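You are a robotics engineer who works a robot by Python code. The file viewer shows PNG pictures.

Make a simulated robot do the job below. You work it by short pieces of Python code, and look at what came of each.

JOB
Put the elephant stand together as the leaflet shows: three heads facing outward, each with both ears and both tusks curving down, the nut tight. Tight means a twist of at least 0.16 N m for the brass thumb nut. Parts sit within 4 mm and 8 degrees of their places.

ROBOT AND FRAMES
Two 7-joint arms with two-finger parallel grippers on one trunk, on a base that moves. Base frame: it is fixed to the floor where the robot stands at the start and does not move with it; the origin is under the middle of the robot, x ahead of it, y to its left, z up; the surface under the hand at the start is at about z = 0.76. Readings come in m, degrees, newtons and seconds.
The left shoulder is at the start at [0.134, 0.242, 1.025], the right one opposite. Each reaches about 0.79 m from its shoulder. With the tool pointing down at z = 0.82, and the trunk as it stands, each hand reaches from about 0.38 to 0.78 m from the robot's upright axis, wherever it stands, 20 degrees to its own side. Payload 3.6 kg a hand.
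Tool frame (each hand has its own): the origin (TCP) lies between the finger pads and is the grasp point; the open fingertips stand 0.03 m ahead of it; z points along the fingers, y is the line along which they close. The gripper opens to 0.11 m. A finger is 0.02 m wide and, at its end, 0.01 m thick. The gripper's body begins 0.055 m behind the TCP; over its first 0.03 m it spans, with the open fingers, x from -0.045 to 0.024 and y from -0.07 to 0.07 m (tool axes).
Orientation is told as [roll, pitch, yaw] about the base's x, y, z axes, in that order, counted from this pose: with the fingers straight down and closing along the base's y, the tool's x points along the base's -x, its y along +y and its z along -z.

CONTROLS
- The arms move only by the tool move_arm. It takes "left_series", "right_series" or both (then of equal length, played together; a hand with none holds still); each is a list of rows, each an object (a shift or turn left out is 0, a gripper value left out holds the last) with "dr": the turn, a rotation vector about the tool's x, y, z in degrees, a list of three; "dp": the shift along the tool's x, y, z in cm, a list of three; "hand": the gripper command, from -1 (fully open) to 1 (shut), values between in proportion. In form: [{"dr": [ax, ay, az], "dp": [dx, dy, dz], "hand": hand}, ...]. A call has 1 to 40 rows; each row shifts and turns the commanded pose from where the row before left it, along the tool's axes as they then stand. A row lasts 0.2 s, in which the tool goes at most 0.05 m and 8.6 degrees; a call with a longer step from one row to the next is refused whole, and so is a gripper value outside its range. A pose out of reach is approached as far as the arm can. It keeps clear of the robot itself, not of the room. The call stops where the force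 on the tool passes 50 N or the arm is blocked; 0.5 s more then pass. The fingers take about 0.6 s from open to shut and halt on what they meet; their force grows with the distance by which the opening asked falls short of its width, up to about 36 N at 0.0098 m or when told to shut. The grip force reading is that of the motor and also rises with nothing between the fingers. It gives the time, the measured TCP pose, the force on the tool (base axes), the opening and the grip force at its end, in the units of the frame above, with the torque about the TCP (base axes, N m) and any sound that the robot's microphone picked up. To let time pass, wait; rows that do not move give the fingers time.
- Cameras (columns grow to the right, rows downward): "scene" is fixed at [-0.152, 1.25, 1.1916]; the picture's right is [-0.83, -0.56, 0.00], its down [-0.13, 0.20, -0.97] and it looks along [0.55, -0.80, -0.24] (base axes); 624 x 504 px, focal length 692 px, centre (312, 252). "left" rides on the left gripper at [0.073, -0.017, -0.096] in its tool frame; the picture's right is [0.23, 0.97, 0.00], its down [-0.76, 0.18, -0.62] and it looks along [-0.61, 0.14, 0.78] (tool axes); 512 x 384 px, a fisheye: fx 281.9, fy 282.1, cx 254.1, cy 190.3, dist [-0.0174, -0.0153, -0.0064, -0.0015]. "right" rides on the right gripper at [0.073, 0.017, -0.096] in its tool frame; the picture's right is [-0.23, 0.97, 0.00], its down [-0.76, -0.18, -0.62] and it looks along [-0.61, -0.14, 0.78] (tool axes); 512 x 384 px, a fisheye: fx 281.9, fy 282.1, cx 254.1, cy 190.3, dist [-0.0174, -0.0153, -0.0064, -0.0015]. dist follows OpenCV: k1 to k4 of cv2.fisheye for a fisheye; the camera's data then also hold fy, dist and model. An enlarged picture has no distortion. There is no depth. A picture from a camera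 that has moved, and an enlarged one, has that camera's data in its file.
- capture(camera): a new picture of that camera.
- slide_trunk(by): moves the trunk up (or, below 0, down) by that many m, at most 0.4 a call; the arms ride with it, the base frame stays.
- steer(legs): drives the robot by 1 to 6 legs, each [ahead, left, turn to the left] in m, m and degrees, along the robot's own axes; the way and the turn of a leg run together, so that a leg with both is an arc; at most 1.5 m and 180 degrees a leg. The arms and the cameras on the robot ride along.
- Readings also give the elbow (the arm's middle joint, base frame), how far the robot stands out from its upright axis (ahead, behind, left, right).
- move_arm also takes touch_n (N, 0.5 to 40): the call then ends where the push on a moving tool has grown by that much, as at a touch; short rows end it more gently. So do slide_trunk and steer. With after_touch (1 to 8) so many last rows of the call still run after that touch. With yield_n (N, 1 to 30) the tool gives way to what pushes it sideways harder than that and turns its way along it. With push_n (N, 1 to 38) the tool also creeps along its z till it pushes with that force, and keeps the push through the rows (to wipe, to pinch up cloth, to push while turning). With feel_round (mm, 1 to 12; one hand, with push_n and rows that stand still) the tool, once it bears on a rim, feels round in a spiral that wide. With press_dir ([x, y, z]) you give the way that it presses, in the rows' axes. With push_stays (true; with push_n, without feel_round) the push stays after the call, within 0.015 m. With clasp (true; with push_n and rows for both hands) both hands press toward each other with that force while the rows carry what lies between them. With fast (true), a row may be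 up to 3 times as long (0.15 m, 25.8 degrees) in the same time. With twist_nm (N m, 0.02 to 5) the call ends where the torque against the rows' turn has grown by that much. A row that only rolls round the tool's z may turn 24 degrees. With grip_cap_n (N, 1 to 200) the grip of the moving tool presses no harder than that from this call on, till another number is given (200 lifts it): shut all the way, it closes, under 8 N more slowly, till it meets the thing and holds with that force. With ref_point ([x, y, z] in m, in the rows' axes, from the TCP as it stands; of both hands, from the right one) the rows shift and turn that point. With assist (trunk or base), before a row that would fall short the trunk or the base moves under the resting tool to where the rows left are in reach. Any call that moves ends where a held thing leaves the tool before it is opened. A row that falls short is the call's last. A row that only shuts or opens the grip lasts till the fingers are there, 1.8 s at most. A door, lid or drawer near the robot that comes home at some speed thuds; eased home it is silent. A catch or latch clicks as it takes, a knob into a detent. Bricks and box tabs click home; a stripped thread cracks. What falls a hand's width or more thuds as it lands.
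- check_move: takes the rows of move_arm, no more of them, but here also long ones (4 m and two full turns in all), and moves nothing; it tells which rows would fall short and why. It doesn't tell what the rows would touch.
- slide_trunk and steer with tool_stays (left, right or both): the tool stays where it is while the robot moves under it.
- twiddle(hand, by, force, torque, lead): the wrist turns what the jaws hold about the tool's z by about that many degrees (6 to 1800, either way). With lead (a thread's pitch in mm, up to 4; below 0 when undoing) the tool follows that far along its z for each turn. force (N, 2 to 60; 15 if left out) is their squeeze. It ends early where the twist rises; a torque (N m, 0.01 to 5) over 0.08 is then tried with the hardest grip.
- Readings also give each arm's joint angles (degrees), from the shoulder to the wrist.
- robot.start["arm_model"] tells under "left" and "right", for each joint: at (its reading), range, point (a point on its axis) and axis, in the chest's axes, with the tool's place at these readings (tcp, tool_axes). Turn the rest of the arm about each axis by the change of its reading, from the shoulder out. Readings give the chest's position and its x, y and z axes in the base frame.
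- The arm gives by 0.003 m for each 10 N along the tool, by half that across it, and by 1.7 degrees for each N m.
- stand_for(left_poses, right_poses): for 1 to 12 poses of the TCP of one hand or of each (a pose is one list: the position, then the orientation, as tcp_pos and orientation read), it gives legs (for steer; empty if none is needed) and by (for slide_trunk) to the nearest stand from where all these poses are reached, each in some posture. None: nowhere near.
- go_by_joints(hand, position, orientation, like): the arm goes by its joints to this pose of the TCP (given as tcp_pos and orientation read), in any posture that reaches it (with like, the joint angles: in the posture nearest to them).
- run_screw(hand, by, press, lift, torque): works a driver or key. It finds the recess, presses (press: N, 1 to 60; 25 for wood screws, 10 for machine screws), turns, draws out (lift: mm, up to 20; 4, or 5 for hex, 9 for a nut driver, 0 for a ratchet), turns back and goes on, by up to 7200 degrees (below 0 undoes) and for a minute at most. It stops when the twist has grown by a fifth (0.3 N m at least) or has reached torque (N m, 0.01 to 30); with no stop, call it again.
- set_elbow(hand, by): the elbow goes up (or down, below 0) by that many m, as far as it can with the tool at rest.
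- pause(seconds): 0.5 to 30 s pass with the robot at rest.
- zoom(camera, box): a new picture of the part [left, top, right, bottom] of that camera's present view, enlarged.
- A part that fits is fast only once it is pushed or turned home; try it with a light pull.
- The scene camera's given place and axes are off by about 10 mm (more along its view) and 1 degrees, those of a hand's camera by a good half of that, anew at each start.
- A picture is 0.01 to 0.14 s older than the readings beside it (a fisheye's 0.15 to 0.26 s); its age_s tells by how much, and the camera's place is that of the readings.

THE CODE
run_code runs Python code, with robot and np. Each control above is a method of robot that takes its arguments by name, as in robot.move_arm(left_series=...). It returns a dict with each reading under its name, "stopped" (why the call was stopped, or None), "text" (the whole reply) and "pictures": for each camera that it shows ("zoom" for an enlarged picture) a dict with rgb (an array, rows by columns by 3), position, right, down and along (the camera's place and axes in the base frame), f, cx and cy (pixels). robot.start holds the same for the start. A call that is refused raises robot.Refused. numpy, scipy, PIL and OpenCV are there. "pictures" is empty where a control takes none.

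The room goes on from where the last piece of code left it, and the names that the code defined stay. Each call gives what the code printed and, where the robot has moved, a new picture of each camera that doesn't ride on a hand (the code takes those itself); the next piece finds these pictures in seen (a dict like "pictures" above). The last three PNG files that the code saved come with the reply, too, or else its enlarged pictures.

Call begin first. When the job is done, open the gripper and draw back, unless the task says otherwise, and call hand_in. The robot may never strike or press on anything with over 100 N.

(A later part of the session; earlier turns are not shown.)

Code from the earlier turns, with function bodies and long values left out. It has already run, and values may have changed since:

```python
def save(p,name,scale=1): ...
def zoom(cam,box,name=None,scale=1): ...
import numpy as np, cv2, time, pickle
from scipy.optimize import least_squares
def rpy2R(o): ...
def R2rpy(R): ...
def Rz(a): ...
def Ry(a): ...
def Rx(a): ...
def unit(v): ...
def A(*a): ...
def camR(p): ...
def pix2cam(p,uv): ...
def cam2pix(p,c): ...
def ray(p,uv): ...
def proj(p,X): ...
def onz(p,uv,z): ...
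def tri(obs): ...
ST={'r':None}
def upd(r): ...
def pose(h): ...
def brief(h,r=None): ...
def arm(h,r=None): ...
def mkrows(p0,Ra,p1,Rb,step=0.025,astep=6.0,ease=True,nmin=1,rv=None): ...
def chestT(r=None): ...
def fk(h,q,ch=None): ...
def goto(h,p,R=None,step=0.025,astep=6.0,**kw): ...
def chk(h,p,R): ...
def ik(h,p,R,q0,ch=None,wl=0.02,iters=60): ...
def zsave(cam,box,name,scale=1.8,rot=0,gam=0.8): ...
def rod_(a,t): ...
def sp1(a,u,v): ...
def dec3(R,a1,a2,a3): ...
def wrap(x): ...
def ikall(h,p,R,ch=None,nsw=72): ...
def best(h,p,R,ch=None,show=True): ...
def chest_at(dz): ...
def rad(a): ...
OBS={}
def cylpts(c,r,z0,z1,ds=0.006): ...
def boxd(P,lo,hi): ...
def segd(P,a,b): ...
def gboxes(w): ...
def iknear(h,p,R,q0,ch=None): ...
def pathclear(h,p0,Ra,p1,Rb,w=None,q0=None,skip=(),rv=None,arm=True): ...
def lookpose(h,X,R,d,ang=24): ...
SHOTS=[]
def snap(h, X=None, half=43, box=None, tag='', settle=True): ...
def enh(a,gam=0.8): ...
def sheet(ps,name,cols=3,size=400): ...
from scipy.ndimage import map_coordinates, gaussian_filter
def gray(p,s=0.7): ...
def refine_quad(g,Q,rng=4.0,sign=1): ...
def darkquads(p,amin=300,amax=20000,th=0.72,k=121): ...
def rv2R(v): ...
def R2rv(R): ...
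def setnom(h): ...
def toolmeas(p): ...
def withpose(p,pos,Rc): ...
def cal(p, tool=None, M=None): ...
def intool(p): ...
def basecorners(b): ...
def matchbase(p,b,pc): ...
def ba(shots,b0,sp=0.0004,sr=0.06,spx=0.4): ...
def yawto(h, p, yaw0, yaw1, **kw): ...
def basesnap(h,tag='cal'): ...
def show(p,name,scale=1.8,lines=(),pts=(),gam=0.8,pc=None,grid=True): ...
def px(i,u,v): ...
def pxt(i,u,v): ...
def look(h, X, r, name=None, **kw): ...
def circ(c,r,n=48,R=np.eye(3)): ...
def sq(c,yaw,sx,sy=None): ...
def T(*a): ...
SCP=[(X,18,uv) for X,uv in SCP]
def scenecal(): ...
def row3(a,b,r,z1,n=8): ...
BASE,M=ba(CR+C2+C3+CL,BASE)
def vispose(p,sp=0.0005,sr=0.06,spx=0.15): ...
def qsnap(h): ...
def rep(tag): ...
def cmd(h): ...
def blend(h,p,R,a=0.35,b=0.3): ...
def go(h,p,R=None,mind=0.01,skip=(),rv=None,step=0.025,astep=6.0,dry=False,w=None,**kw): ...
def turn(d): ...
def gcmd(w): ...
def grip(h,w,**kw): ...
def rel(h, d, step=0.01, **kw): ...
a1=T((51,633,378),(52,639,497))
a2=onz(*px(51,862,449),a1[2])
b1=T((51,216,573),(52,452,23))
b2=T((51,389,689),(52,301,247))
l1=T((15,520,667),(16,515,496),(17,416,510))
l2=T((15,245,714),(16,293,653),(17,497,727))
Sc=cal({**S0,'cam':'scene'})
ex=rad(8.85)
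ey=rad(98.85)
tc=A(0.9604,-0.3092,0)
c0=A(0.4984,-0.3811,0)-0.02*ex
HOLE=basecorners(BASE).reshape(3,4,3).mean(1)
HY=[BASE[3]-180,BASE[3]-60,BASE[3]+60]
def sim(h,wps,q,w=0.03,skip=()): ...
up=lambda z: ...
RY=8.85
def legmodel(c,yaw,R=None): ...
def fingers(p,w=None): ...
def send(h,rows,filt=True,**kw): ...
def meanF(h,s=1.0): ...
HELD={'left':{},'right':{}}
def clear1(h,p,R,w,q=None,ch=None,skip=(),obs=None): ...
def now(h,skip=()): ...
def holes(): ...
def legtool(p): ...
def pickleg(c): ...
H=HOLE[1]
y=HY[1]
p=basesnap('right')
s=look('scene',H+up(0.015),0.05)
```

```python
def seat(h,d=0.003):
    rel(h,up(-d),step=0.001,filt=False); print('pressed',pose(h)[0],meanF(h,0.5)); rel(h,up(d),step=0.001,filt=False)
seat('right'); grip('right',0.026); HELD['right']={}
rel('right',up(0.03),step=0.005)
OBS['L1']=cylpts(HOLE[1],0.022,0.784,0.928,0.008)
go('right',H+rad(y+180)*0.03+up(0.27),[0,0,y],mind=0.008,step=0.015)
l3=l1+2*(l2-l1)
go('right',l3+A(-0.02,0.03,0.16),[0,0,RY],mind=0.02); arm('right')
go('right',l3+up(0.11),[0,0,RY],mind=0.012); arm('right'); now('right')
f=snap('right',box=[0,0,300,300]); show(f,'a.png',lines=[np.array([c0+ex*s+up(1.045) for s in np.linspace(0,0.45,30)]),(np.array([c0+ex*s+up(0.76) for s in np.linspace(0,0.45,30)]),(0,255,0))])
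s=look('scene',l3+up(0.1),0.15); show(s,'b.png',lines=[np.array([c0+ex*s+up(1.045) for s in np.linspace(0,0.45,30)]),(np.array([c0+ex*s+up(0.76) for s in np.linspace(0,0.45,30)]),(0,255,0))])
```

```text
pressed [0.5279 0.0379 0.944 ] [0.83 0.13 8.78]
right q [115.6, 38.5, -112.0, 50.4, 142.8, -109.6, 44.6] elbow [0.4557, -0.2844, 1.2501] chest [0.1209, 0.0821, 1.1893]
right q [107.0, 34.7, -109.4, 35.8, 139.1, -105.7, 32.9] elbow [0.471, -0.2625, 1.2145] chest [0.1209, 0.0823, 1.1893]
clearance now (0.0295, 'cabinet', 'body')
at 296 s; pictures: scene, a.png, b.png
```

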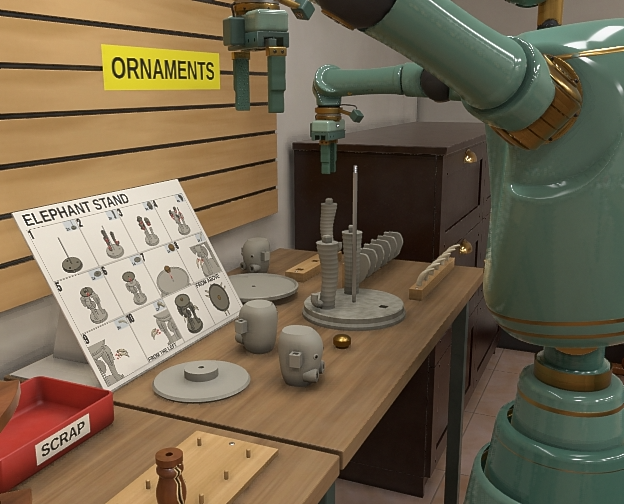

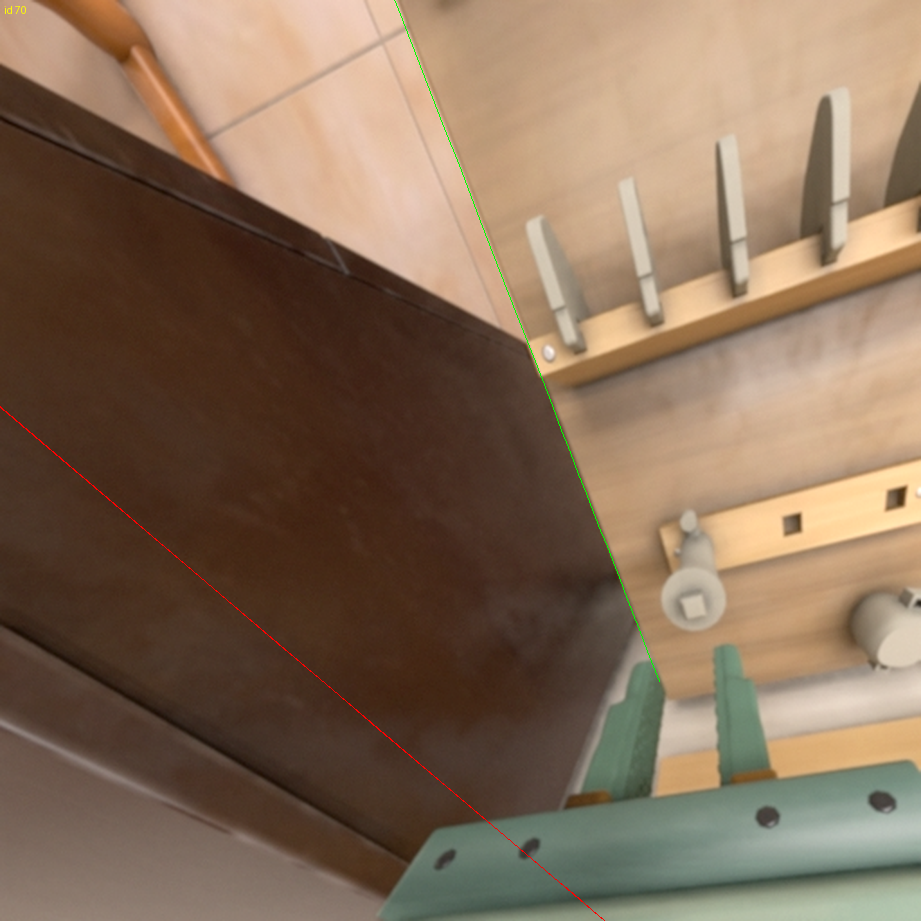

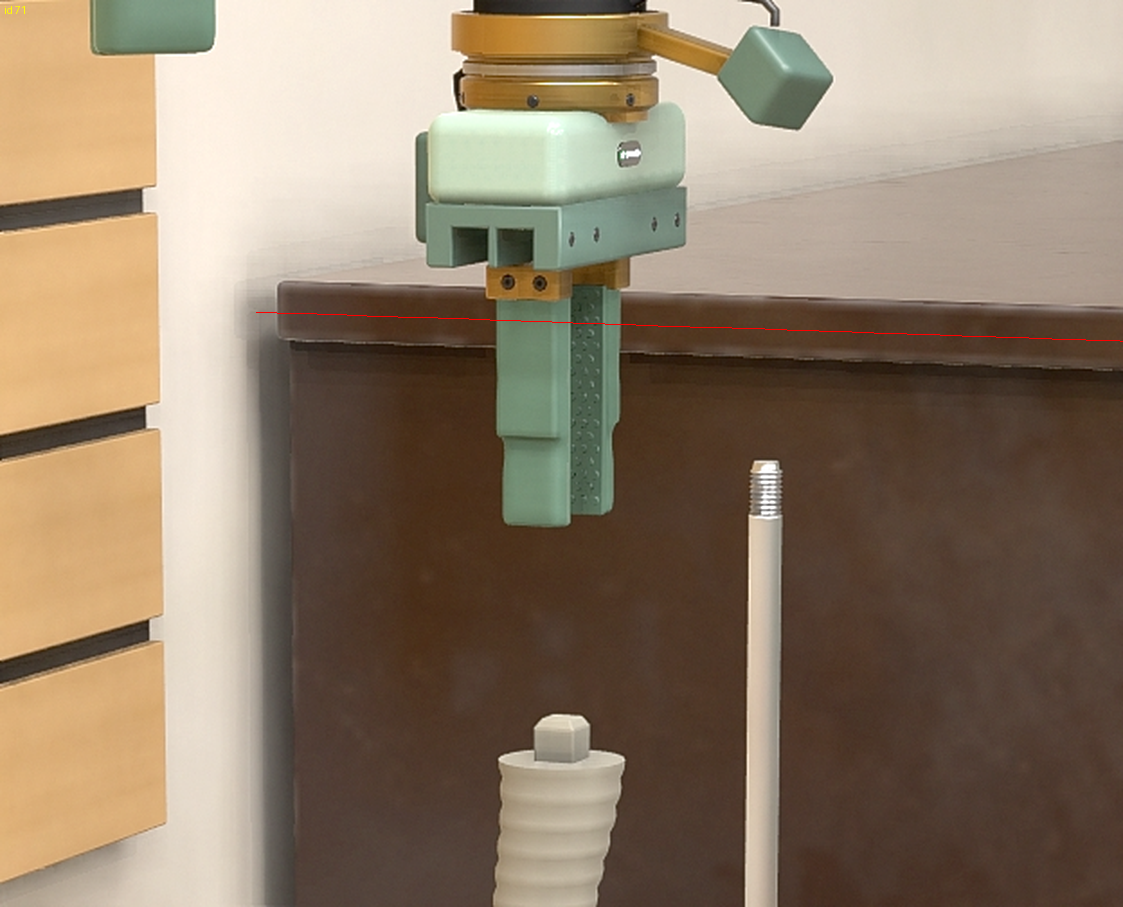

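```python
def plane(i,a,b):
    o,d1=ray(*px(i,*a)); _,d2=ray(*px(i,*b)); n=unit(np.cross(d1,d2)); return n,n@o
n1,k1=plane(70,(0,720),(380,900)); n2,k2=plane(71,(280,283),(1122,308))
Pc=np.linalg.solve(np.array([n1,n2,ex]),A(k1,k2,ex@A(0.75,-0.35,0))); print(Pc,'offset from table end',(tc-Pc)@ey)
o,d=ray(Sc,A(446,152)); t=((Pc-o)@ey)/(d@ey); cc=o+t*d; print('front corner',cc)
c0=A(cc[0],cc[1],0)-0.03*ex; zt=Pc[2]+0.005
cab=[c0+ex*s+A(0,0,z) for s in np.arange(0,0.45,0.02) for z in np.arange(0.76,zt,0.02).tolist()+[zt]]
cab+=[c0-ey*s+A(0,0,z) for s in np.arange(0,0.4,0.02) for z in np.arange(0.76,zt,0.02).tolist()+[zt]]
cab+=[c0-ey*s+ex*t+A(0,0,zt) for s in np.arange(0,0.4,0.03) for t in np.arange(0,0.45,0.03)]
OBS['cabinet']=np.array(cab)
go('right',l3+up(0.055),[0,0,RY],mind=0.005); brief('right')
p=look('right',l3-up(0.02),0.055); show(p,'a.png',lines=legmodel(l3,RY)+fingers(p))
```

```text
[ 0.7653 -0.4482  1.0461] offset from table end 0.10736004494095155
front corner [ 0.5395 -0.4834  1.0334]
right pos [ 0.7584 -0.2496  0.9678] rpy [-0.2, -0.1, 9.0] F [0.5, -0.4, -0.7] T [-0.04, 0.01, -0.02] w 0.0263 g 0.1 stop None
at 298 s; pictures: scene, a.png
```

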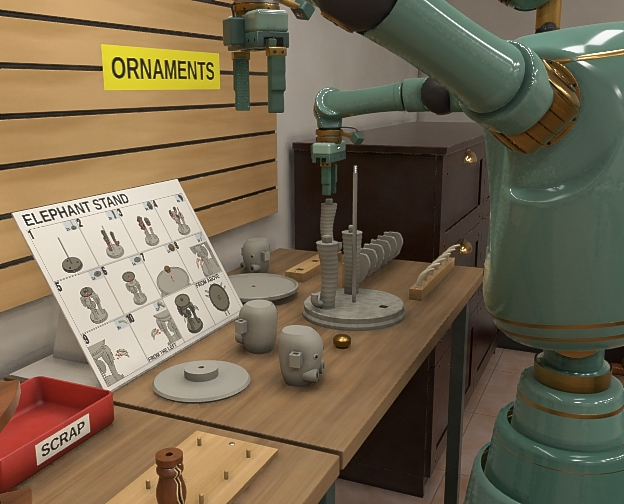

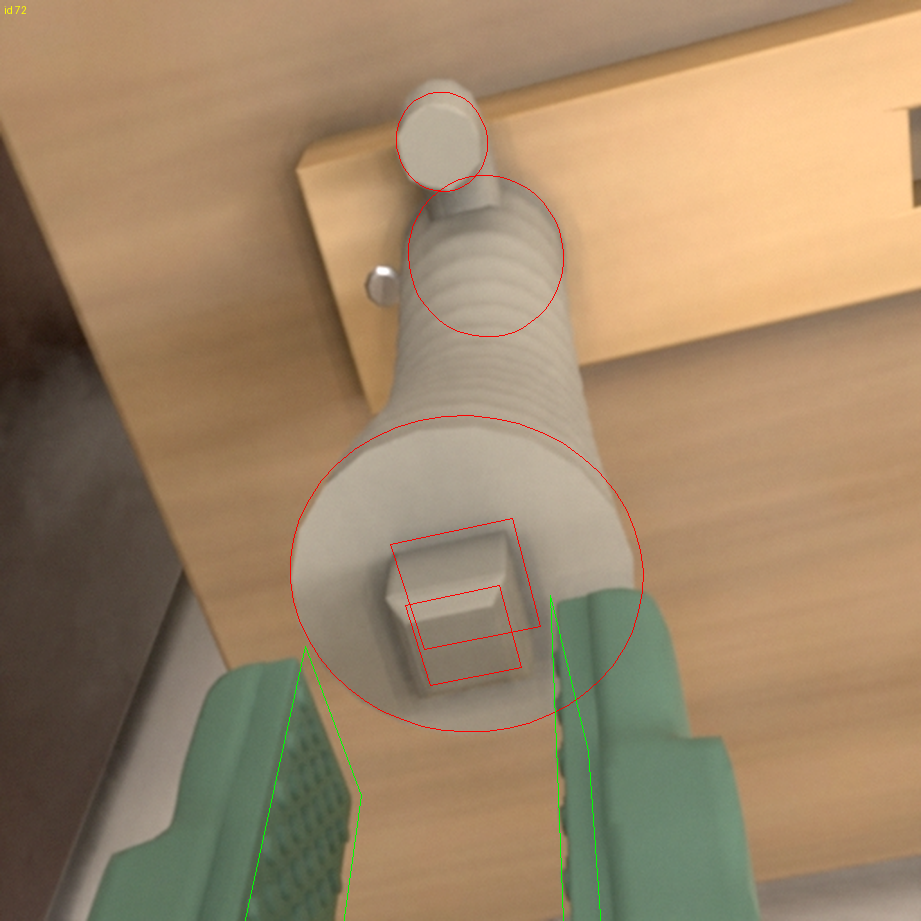

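```python
pickleg(l3+A(0,-0.0005,0)); OBS['legs']=row3(l1[:2],l3[:2],0.026,0.782)
H=HOLE[0]; y=HY[0]
go('right',[0.74,-0.22,1.07],[0,0,RY],mind=0.015,step=0.015)
go('right',[0.44,-0.06,1.07],[0,0,RY],mind=0.015,step=0.015); arm('right')
go('right',H+A(-0.012,0,0.26),[0,0,y],mind=0.012,step=0.015); arm('right'); now('right')
go('right',H+up(0.162+0.015+0.010),[0,0,y],mind=0.004,step=0.01); arm('right'); brief('right'); now('right',skip=('base',))
p=look('right',H+up(0.02),0.08); show(p,'a.png',lines=holes()+legtool(p)); tp,tR=toolmeas(p); print(tp+tR@A(0,0,0.177)-H,R2rpy(tR))
s=look('scene',H+up(0.015),0.05); show(s,'b.png',lines=holes()+legtool(p))
```

```text
touch: stopped in row 8 (right hand
right pos [ 0.7583 -0.2488  0.9416] rpy [-0.1, -0.1, 9.0] F [-0.5, 0.2, 1.2] T [0.08, 0.03, -0.02] w 0.0263 g 0.4 stop stopped in row 8 (right hand): the force on the tool changed by as much as was asked; the commanded pose now lies on the row's line, as far along as the tool got
right pos [ 0.758  -0.2498  0.9436] rpy [-0.2, -0.1, 9.0] F [0.0, 0.1, 0.3] T [-0.01, 0.02, 0.0] w 0.0134 g 35.7 stop None
[-0.05 -0.13 -1.61]
right q [136.3, 50.4, -112.4, 134.6, 140.9, -95.2, 106.2] elbow [0.3967, -0.3475, 1.3035] chest [0.1242, 0.0832, 1.1795]
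right q [130.6, 19.1, -108.8, 122.8, 136.1, -81.4, 122.5] elbow [0.4549, -0.1873, 1.3284] chest [0.1243, 0.0833, 1.1795]
clearance now (0.0475, 'rod', 'held')
right q [120.4, 17.7, -114.2, 121.9, 121.4, -76.8, 124.1] elbow [0.4776, -0.1757, 1.28] chest [0.1242, 0.0833, 1.1795]
right pos [0.4297 0.0841 0.97  ] rpy [-0.1, 0.2, 4.0] F [-0.2, 0.1, -0.9] T [0.01, 0.0, -0.04] w 0.0134 g 35.7 stop None
clearance now (0.0131, 'rod', 'body')
[ 0.0005 -0.0014  0.0094] [-0.0901  0.2025  3.9871]
at 321 s; pictures: scene, a.png, b.png
```

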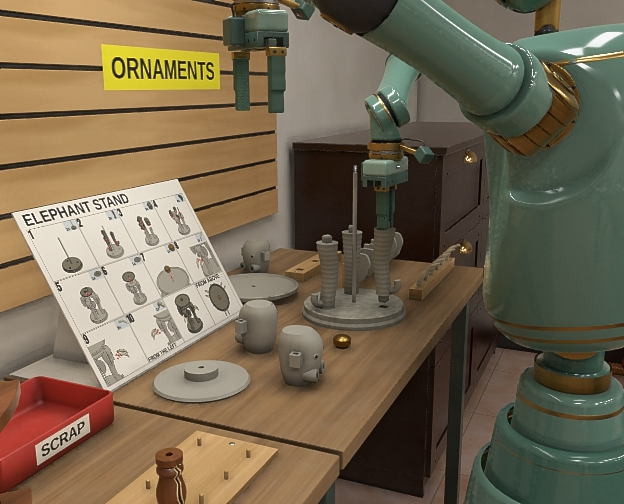

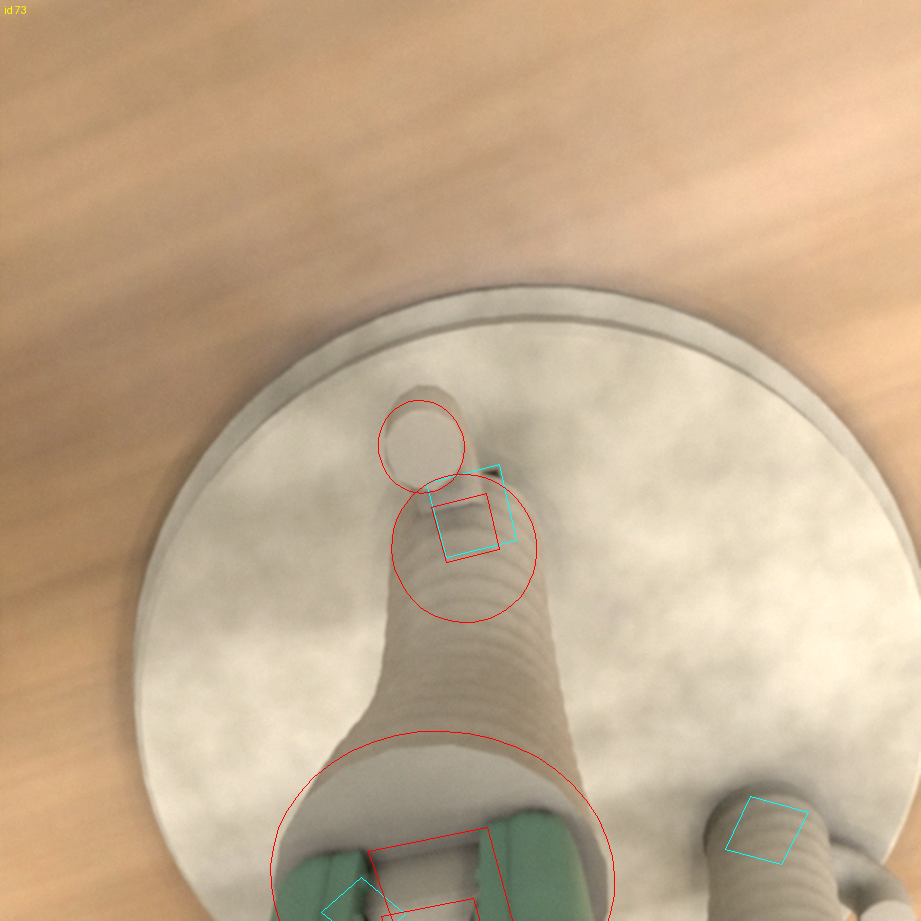

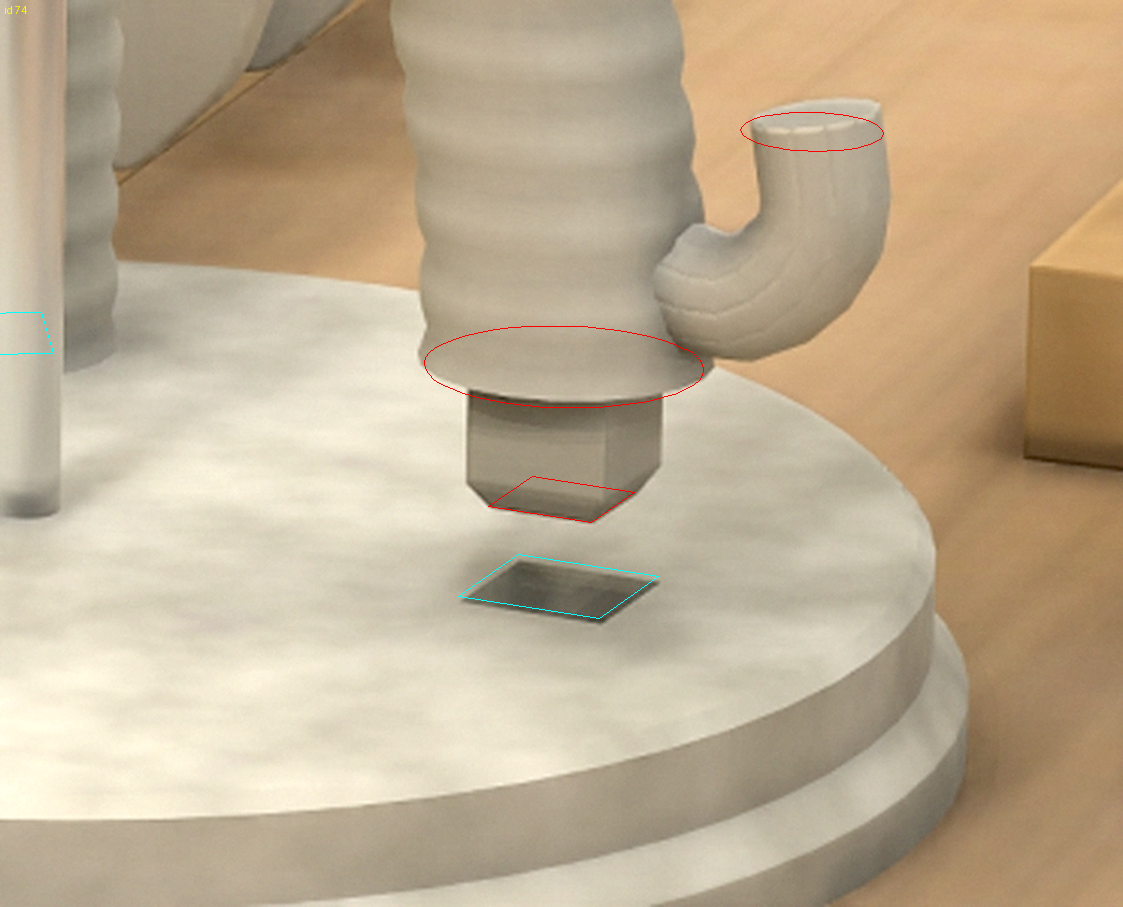

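```python
r=rel('right',A(-0.0002,0.0006,-0.006),step=0.003,touch_n=6); brief('right')
r=rel('right',up(-0.021),step=0.002,touch_n=7); brief('right'); print(meanF('right'))
assert pose('right')[0][2]<0.947
seat('right'); grip('right',0.026); HELD['right']={}
rel('right',up(0.03),step=0.005)
OBS['L0']=cylpts(HOLE[0],0.022,0.784,0.928,0.008)
s=look('scene',A(*BASE[:2],0.86),0.14); show(s,'b.png',lines=sum([legmodel(HOLE[k]+up(0.13),HY[k]) for k in range(3)],[]))
go('right',H+A(-0.012,-0.01,0.27),[0,0,y],mind=0.008,step=0.015)
go('right',[0.45,-0.08,1.08],[0,0,10],mind=0.015)
fC=unit(np.cross(A(0.8821-0.8116,-0.057+0.044,0),A(0,0,-1))); print('headC facing',fC,np.degrees(np.arctan2(fC[1],fC[0])))
for nm,(p1,p2) in dict(A=(a1,a2),B=(b1,b2)).items():
    d=p2-p1; print(nm,(p1+p2)/2,np.degrees(np.arctan2(d[1],d[0])))
```

```text
right pos [0.4281 0.0867 0.9655] rpy [-0.1, 0.2, 4.0] F [-0.4, 0.6, -0.9] T [0.01, -0.04, 0.01] w 0.0134 g 36.2 stop None
right pos [0.4285 0.0867 0.9444] rpy [-0.4, 0.1, 4.0] F [0.3, -0.9, 0.7] T [-0.09, -0.09, 0.02] w 0.0134 g 36.4 stop None
[ 0.46 -0.36 -0.07]
pressed [0.4281 0.0865 0.9444] [ 0.39 -0.94  9.45]
headC facing [0.1813 0.9834 0.    ] 79.55218245052608
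A [0.3956 0.422  0.82  ] 106.29883767698989
B [0.5393 0.3483 0.8201] 79.17852773512178
at 338 s; pictures: scene, b.png
```

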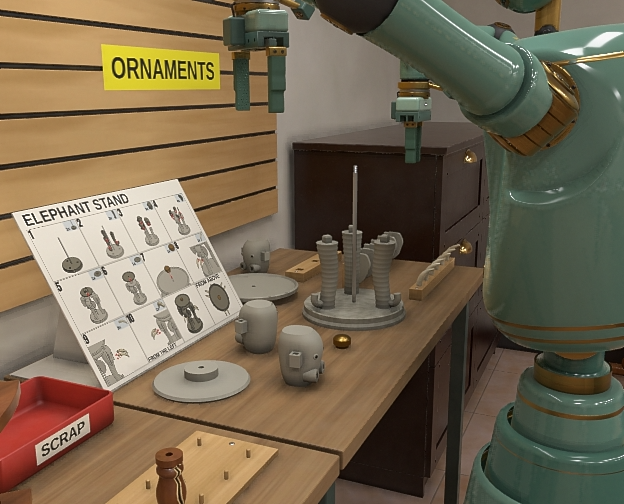

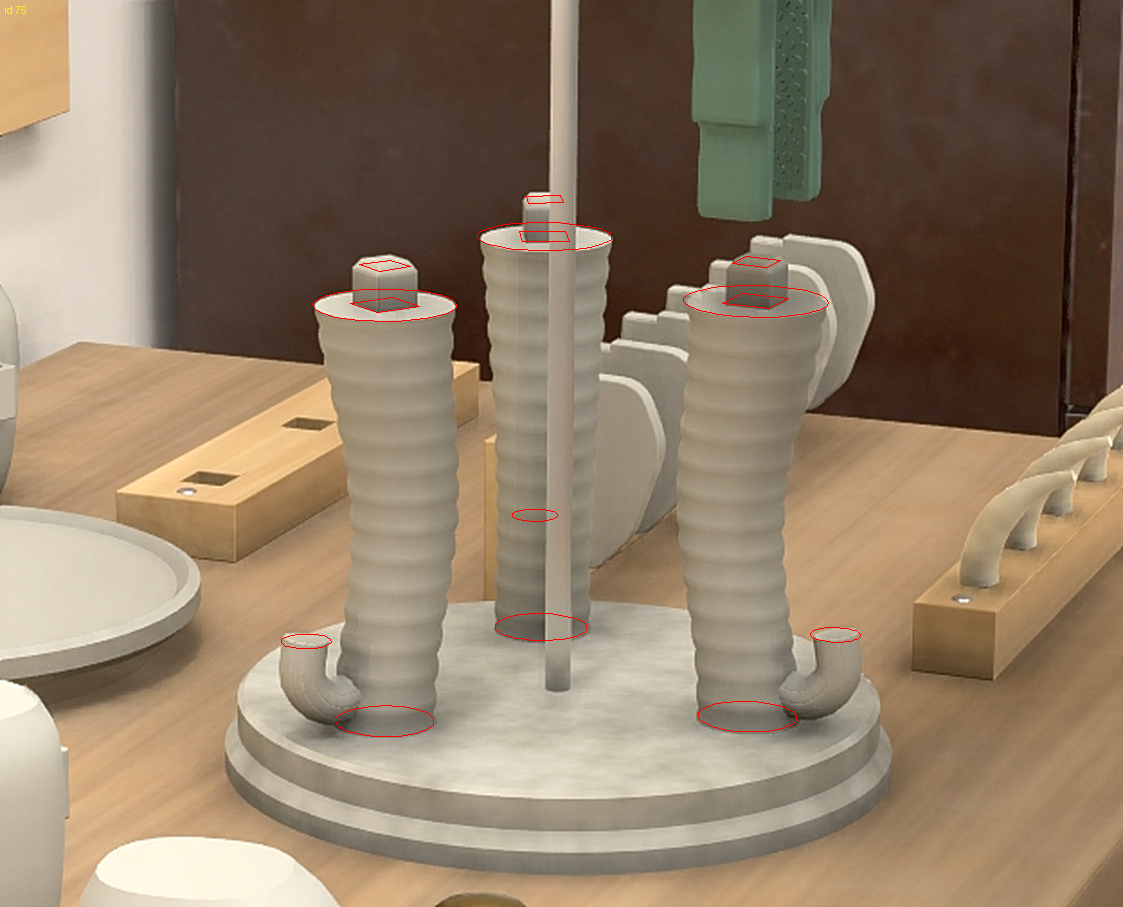

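```python
mA=(a1+a2)/2; yA=16.3
go('left',[0.42,0.42,1.0],[0,0,yA],mind=0.02); arm('left')
go('left',A(mA[0],mA[1],0.90),[0,0,yA],mind=0.01); brief('left'); arm('left')
p=look('left',mA-up(0.005),0.058); show(p,'a.png',lines=fingers(p)); hA1=p
go('left',A(mA[0]-0.035,mA[1]-0.01,0.885),[0,-25,yA],mind=0.005); brief('left'); arm('left')
p=look('left',mA-up(0.015),0.058); show(p,'b.png'); hA2=p
```

```text
left q [118.3, 65.2, -110.5, 125.4, -115.7, 100.1, -145.0] elbow [0.2109, 0.6171, 1.221] chest [0.1253, 0.0836, 1.1817]
left pos [0.3972 0.4236 0.9005] rpy [0.0, 0.1, 16.6] F [-0.1, 0.3, -0.1] T [-0.01, -0.02, 0.0] w 0.1102 g 0.0 stop None
left q [108.1, 66.9, -118.7, 127.8, -124.5, 85.3, -135.7] elbow [0.2073, 0.6209, 1.1882] chest [0.125, 0.0844, 1.1781]
Traceback (most recent call last):
  File "code52", line 6, in <module>
    go('left',A(mA[0]-0.035,mA[1]-0.01,0.885),[0,-25,yA],mind=0.005); brief('left'); arm('left')
    ~~^^^^^^^^^^^^^^^^^^^^^^^^^^^^^^^^^^^^^^^^^^^^^^^^^^^^^^^^^^^^^^
RuntimeError: reach: left hand would fall short: row 5, 6 (row 5: joint 4 at its end (1 is at the shoulder); short by 0.003 m and 2.0 degrees; the last pose is in reach with the trunk moved by 0.05 m; with assist the robot looks for a place from which the rows are in reach)
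at 343 s; pictures: scene, a.png
```

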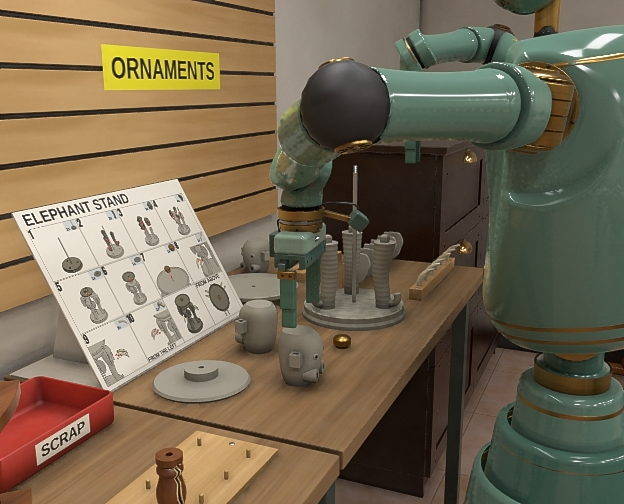

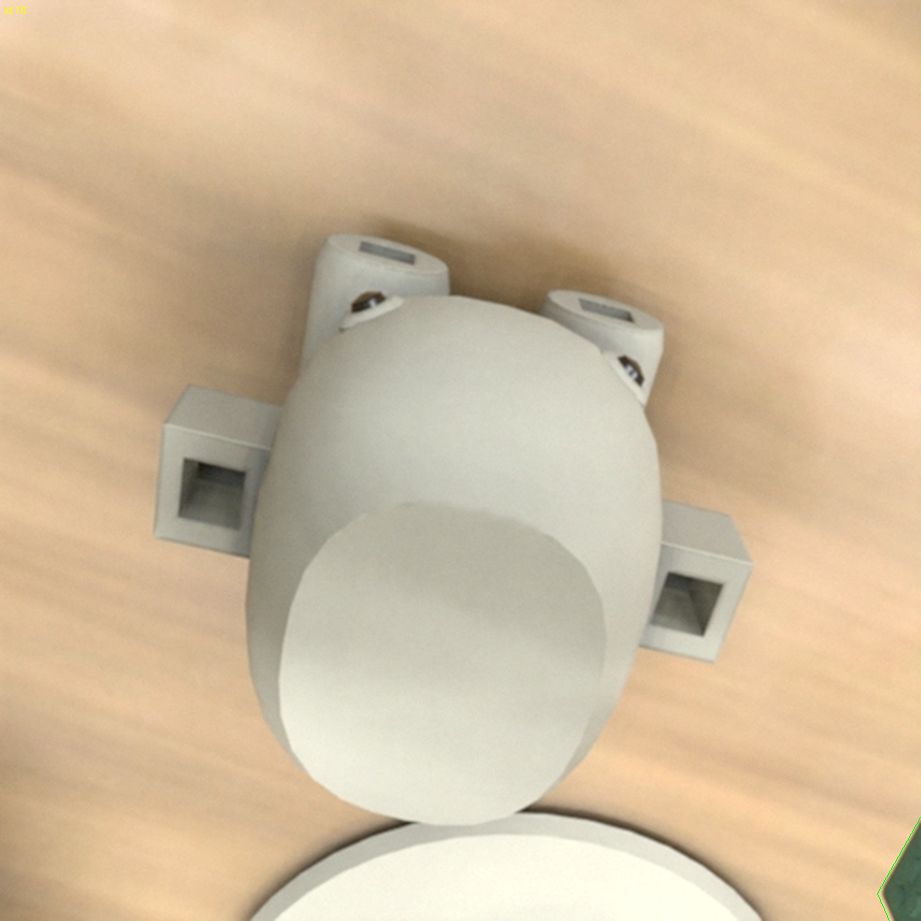

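```python
hl=[(183,459),(246,472),(240,529),(178,516)]; hr=[(668,573),(724,585),(704,636),(650,624)]
P1=np.array([onz(*px(76,*u),0.82) for u in hl]); P2=np.array([onz(*px(76,*u),0.82) for u in hr])
m=(P1.mean(0)+P2.mean(0))/2; d=P2.mean(0)-P1.mean(0); yA=np.degrees(np.arctan2(d[1],d[0]))-90; print(m,np.linalg.norm(d),yA)
loc=lambda X:(X-m)@Rz(yA+180)*1000
print(loc(P1),loc(P2))
print('box',[loc(onz(*px(76,*u),0.82)) for u in [(163,424),(155,536),(752,565),(714,661)]])
print('top',[loc(onz(*px(76,*u),0.843)) for u in [(470,505),(420,824),(282,650),(603,690)]])
mA=m
s=look('scene',mA-up(0.02),0.06); show(s,'a.png')
s=look('scene',A(0.845,-0.05,0.80),0.06); show(s,'b.png')
```

```text
[0.3963 0.4221 0.82  ] 0.06999873545269217 16.628048621725526
[[ 3.9362 39.3903  0.    ]
 [ 4.1893 30.7473  0.    ]
 [-3.9749 30.552   0.    ]
 [-4.1507 39.3079  0.    ]] [[  3.9946 -30.7231   0.    ]
 [  4.1689 -39.2759   0.    ]
 [ -4.0523 -39.2474   0.    ]
 [ -4.1112 -30.751    0.    ]]
box [array([ 7.9586, 42.4697,  0.    ]), array([-7.8045, 42.2291,  0.    ]), array([  7.9501, -42.116 ,   0.    ]), array([ -7.5494, -42.1584,   0.    ])]
top [array([14.8123,  1.6087, 23.    ]), array([-31.9082,  -2.3576,  23.    ]), array([-9.4745, 21.0987, 23.    ]), array([ -5.2088, -21.6552,  23.    ])]
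at 344 s; pictures: scene, a.png, b.png
```

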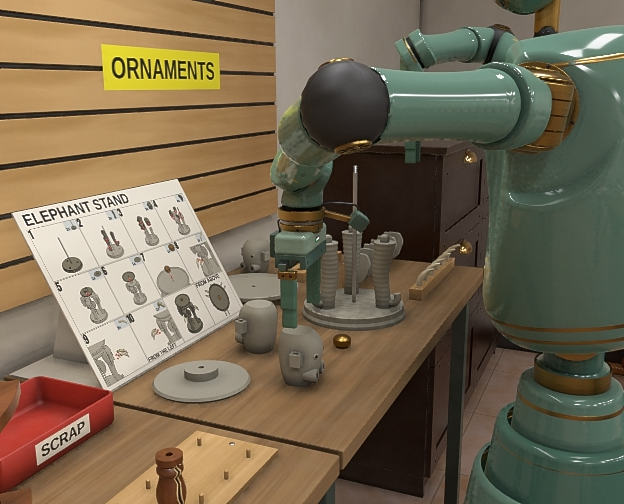

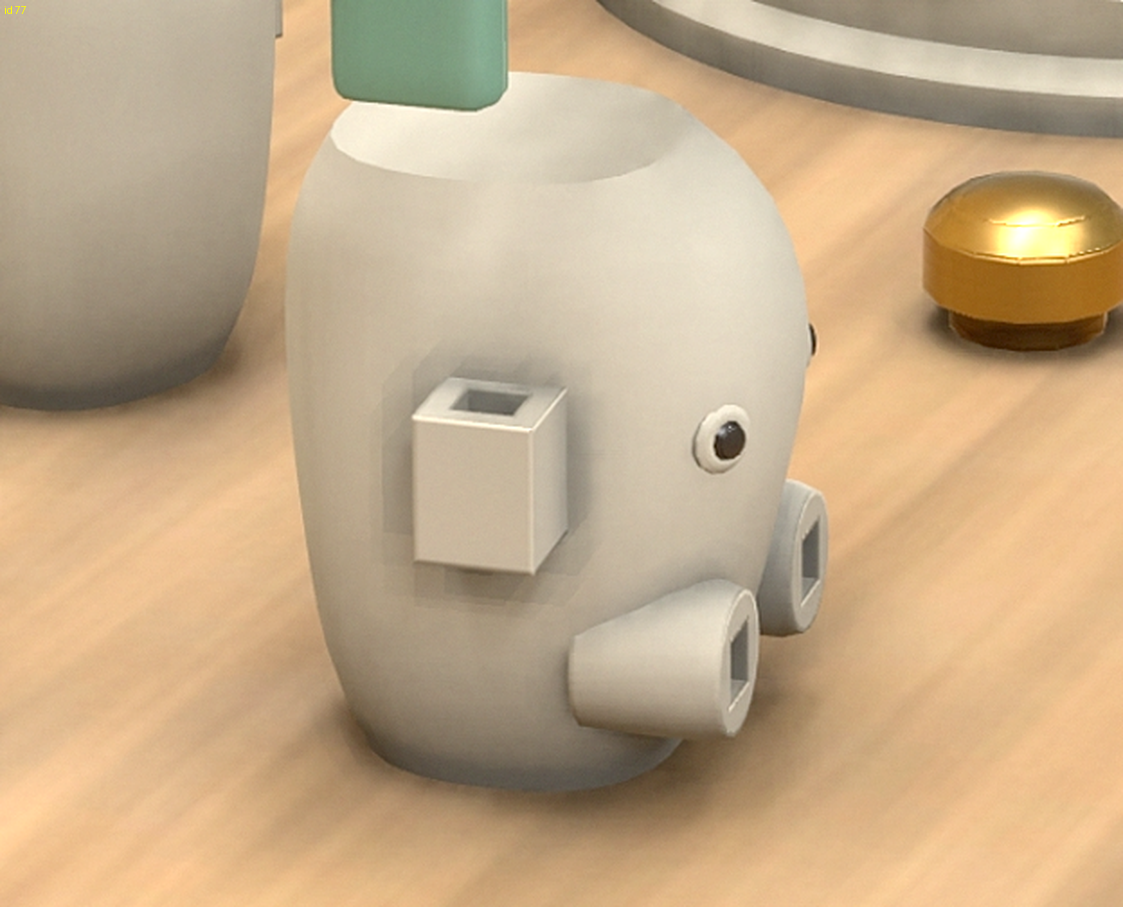

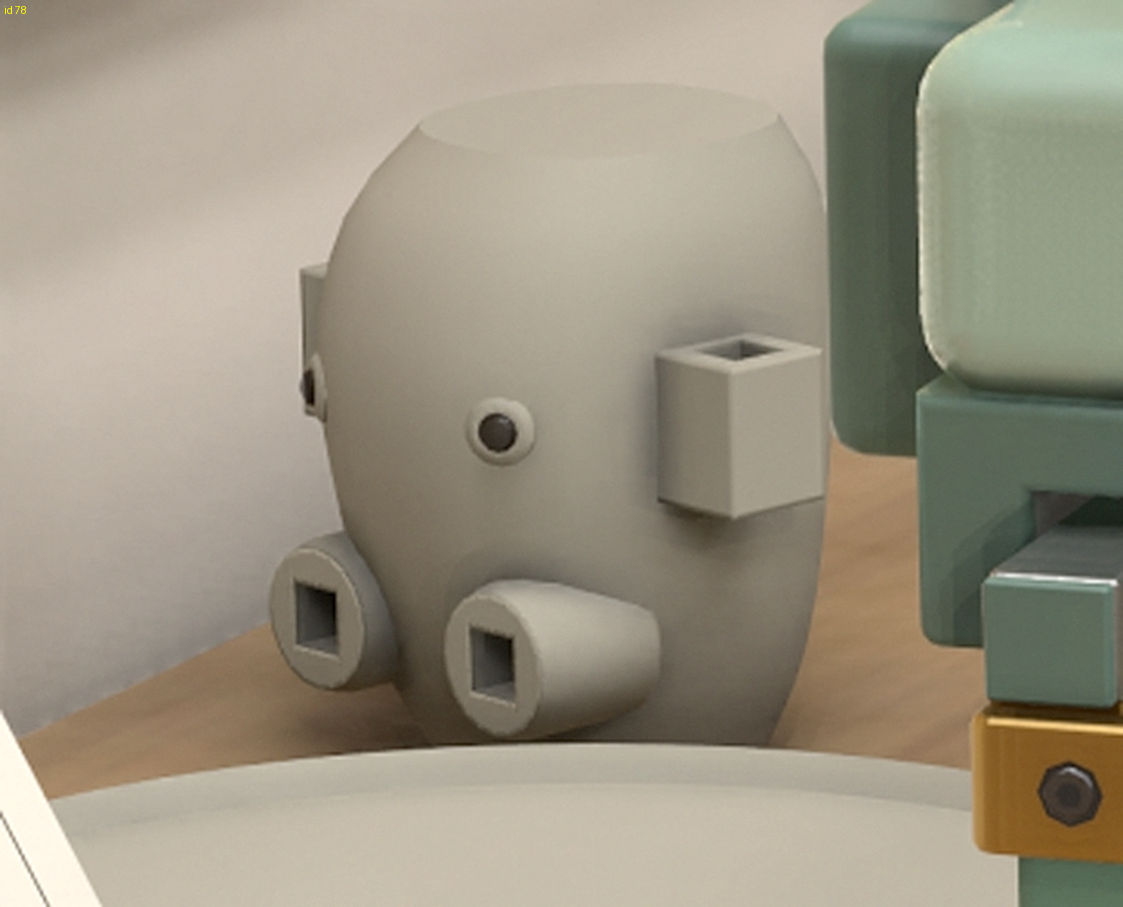

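```python
SCP.append((P2.mean(0),77,(490,402))); scenecal()
print(loc(T((76,387,253),(77,811,560))),loc(T((76,607,310),(77,740,664))))
def hitplane(pu,P,n):
    o,d=ray(*pu); return o+d*((P-o)@n)/(d@n)
fA=rad(yA+180); lA=rad(yA+270)
print('box corners',[loc(hitplane(px(77,*u),m-lA*0.0423,lA)) for u in [(414,416),(532,430),(532,574),(416,560)]])
print('mid plane',[loc(hitplane(px(77,*u),m,lA)) for u in [(332,138),(690,110),(370,745),(684,742)]])
def headmodel(m,R):
    L=[sq((0,s*0.035,0),0,0.0084) for s in (1,-1)]+[sq((0,s*0.035,0),0,0.0157,0.0146) for s in (1,-1)]
    L+=[np.array([[0.0078,s*0.0423,0],[0.0078,s*0.0423,-0.021],[-0.0078,s*0.0423,-0.021],[-0.0078,s*0.0423,0]]) for s in (1,-1)]
    L+=[A(TX,s*TY,TZH)+sq((0,0,0),0,0.0084)@Ry(90).T for s in (1,-1)]
    return [m+l@R.T for l in L]
TX,TY,TZH=0.034,0.017,-0.038
go('left',mA+up(0.045),[0,0,yA],skip=('headA',),step=0.012)
go('left',mA+up(0.012),[0,0,yA],skip=('headA',),step=0.008,touch_n=5); brief('left')
p=look('left',mA-up(0.005),0.055); show(p,'a.png',lines=fingers(p)+headmodel(mA,Rz(yA+180)))
s=look('scene',mA-up(0.02),0.06); show(s,'b.png',lines=fingers(p)+headmodel(mA,Rz(yA+180)))
```

```text
[-3.7272  3.6278 16.1279  0.0829  1.3607  0.6039] [ 0.7 -0.6  0.   0.3  0.1 -0.4 -0.1 -0.4 -0.2 -0.6 -0.2  1.1 -1.2  0.4 -0.9  1.4  1.5 -1.1  0.4 -0.3  0.3 -0.1  0.6 -0.5 -0.3  0.3 -0.3  0.2 -0.2  0.2  1.1
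  0.1  0.9  0.4]
    [0.3745 0.3972 0.7801] err mm [0.2 0.2]
    [0.3644 0.4309 0.78  ] err mm [0.1 0.1]
[ 28.08    17.6304 -39.9066] [ 28.1361 -17.5719 -39.9934]
box corners [array([ -7.7664, -42.3   ,   0.1613]), array([  7.9174, -42.3   ,  -0.0507]), array([  7.735, -42.3  , -19.617]), array([ -7.7527, -42.3   , -19.4542])]
mid plane [array([-32.5141,   0.    ,  20.2568]), array([16.769 ,  0.    , 28.8639]), array([-28.462 ,   0.    , -65.7975]), array([ 15.5401,   0.    , -60.0864])]
left pos [0.3958 0.421  0.8314] rpy [-0.1, 0.0, 16.5] F [-1.0, 0.2, -0.1] T [-0.07, 0.01, -0.01] w 0.1102 g 0.0 stop None
at 348 s; pictures: scene, a.png, b.png
```

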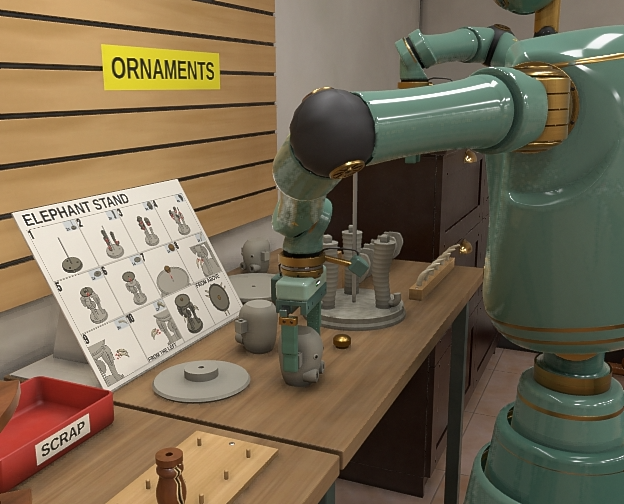

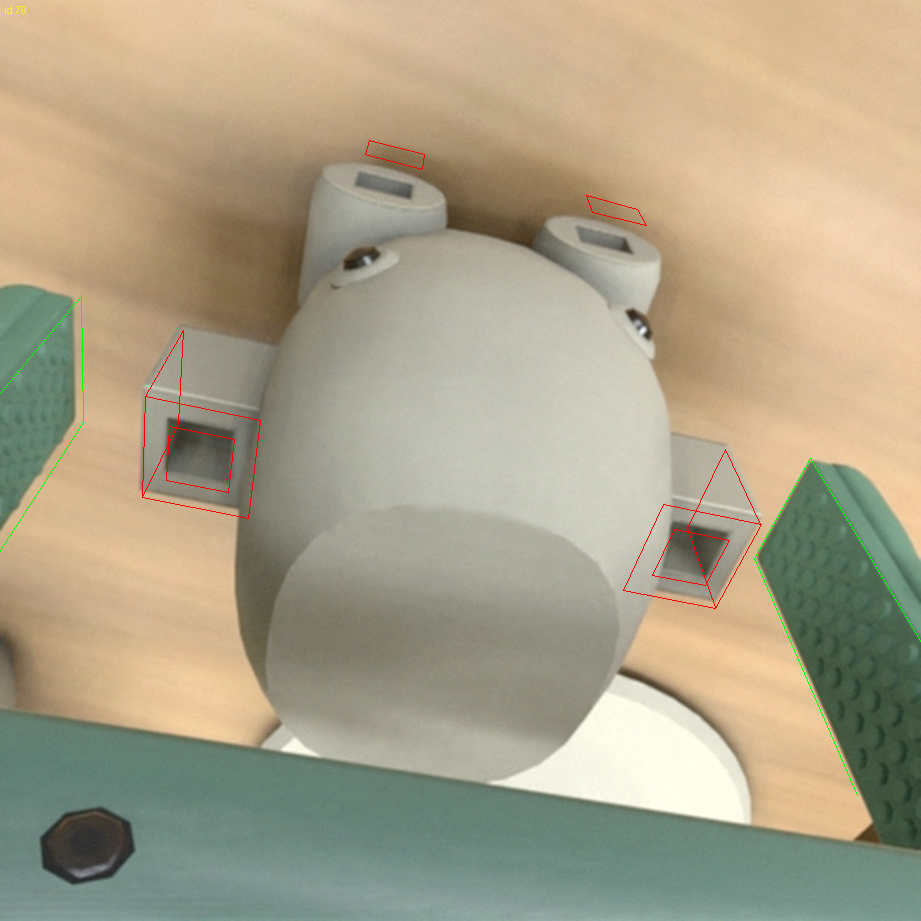

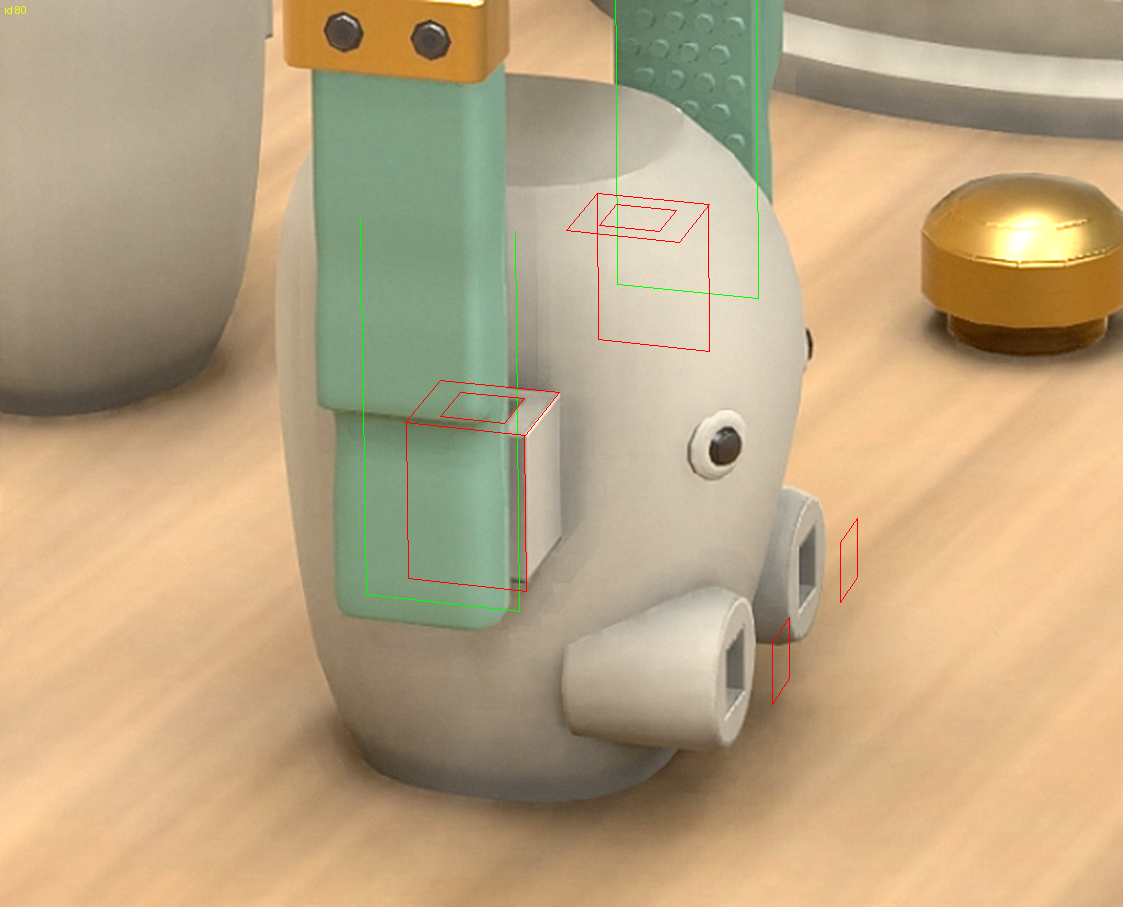

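```python
TX,TY,TZH=0.0281,0.0176,-0.040
lib=r'''
HQ={'eL':sq((0,0.035,0),0,0.0084)[:4],'eR':sq((0,-0.035,0),0,0.0084)[:4],
    'tL':(A(TX,TY,TZH)+sq((0,0,0),0,0.0084)@Ry(90).T)[:4],'tR':(A(TX,-TY,TZH)+sq((0,0,0),0,0.0084)@Ry(90).T)[:4]}
def quadfind(p,U,search=25):
    # slide the predicted quad U over the picture to the place with the darkest inside against its rim, then refine
    g=gray(p); c=U.mean(0); best_=(-1e9,None)
    s=np.linspace(0.1,0.9,7)[:,None]; E=np.vstack([U[i]+(U[(i+1)%4]-U[i])*s for i in range(4)])
    N=np.vstack([np.tile((lambda n:n*np.sign(n@(U[i]-c)))(unit(A(-(U[(i+1)%4]-U[i])[1],(U[(i+1)%4]-U[i])[0]))),(7,1)) for i in range(4)])
    D=np.stack(np.meshgrid(np.arange(-search,search+1),np.arange(-search,search+1)),-1).reshape(-1,1,2)
    Po=E+1.8*N+D; Pi=E-1.8*N+D
    sc=map_coordinates(g,[Po[...,1],Po[...,0]],order=1,mode='nearest')-map_coordinates(g,[Pi[...,1],Pi[...,0]],order=1,mode='nearest')
    sc=np.sign(sc)*np.sqrt(np.abs(sc)); k=sc.mean(1).argmax()
    return refine_quad(g,U+D[k,0],2.5),sc.mean(1)[k]
def fitquads(views,m0,Rm0,model,sp=(0.003,0.003,0.003),sr=(2,2,2),search=25,verbose=True):
    # views: [(picture with pose, names)]; priors in the part's own axes
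    obs=[]
    for pc,names in views:
        for n in names:
            U=proj(pc,m0+model[n]@Rm0.T); Q,sc=quadfind(pc,U,search); obs.append((pc,n,Q))
    def un(x): return m0+Rm0@(x[:3]*sp),Rm0@rv2R(np.radians(x[3:]*sr))
    def f(x):
        m,R=un(x); return np.r_[x,np.concatenate([(proj(pc,m+model[n]@R.T)-Q).ravel()/0.5 for pc,n,Q in obs])]
    s=least_squares(f,np.zeros(6),loss='soft_l1',f_scale=1.5); m,R=un(s.x)
    if verbose: print('fit shift mm',np.round(s.x[:3]*sp*1000,2),'deg',np.round(s.x[3:]*sr,2),'rms px',np.round([np.sqrt(np.mean(r**2))*0.5 for r in s.fun[6:].reshape(len(obs),-1)],2))
    return m,R
HT=np.diag([1.,-1,-1])  # head axes in tool axes
'''
open('lib13.py','w').write(lib); exec(lib)
tp,tR=toolmeas(SHOTS[79]); m0=tR.T@(mA-tp); Rm0=tR.T@Rz(yA+180); print(m0)
mi,Ri=fitquads([(intool(SHOTS[79]),['eL','eR','tL','tR'])],m0,Rm0,HQ,sr=(0.2,0.2,2)); print(mi)
grip('left',0.0,grip_cap_n=25); brief('left'); print(meanF('left'))
rel('left',up(0.03),step=0.006); print(meanF('left'))
p=look('left',pose('left')[0]-up(0.017),0.055)
hiA=fitquads([(intool(p),['eL','eR','tL','tR'])],mi,Ri,HQ,sr=(2,2,2)); print(hiA[0],np.degrees(R2rv(HT@hiA[1])))
show(p,'a.png',lines=headmodel(*hiA),pc=intool(p))
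```

```text
[-0.0008  0.0006  0.0118]
fit shift mm [ 1.04  0.3  -0.58] deg [-0.06  0.52  0.05] rms px [0.56 1.94 0.34 0.38]
[0.0003 0.0003 0.0124]
left pos [0.3958 0.4206 0.8315] rpy [0.0, -0.1, 16.7] F [0.2, -0.2, 1.3] T [-0.04, 0.06, -0.03] w 0.0849 g 21.7 stop None
[-0.22  0.33  1.44]
[ 0.05 -0.14 -3.18]
fit shift mm [ 0.09  0.78 -0.35] deg [-0.05  0.01 -0.01] rms px [0.95 1.9  0.26 0.3 ]
[ 0.0003 -0.0005  0.0128] [-0.228   0.5559  0.1725]
at 354 s; pictures: scene, a.png
```

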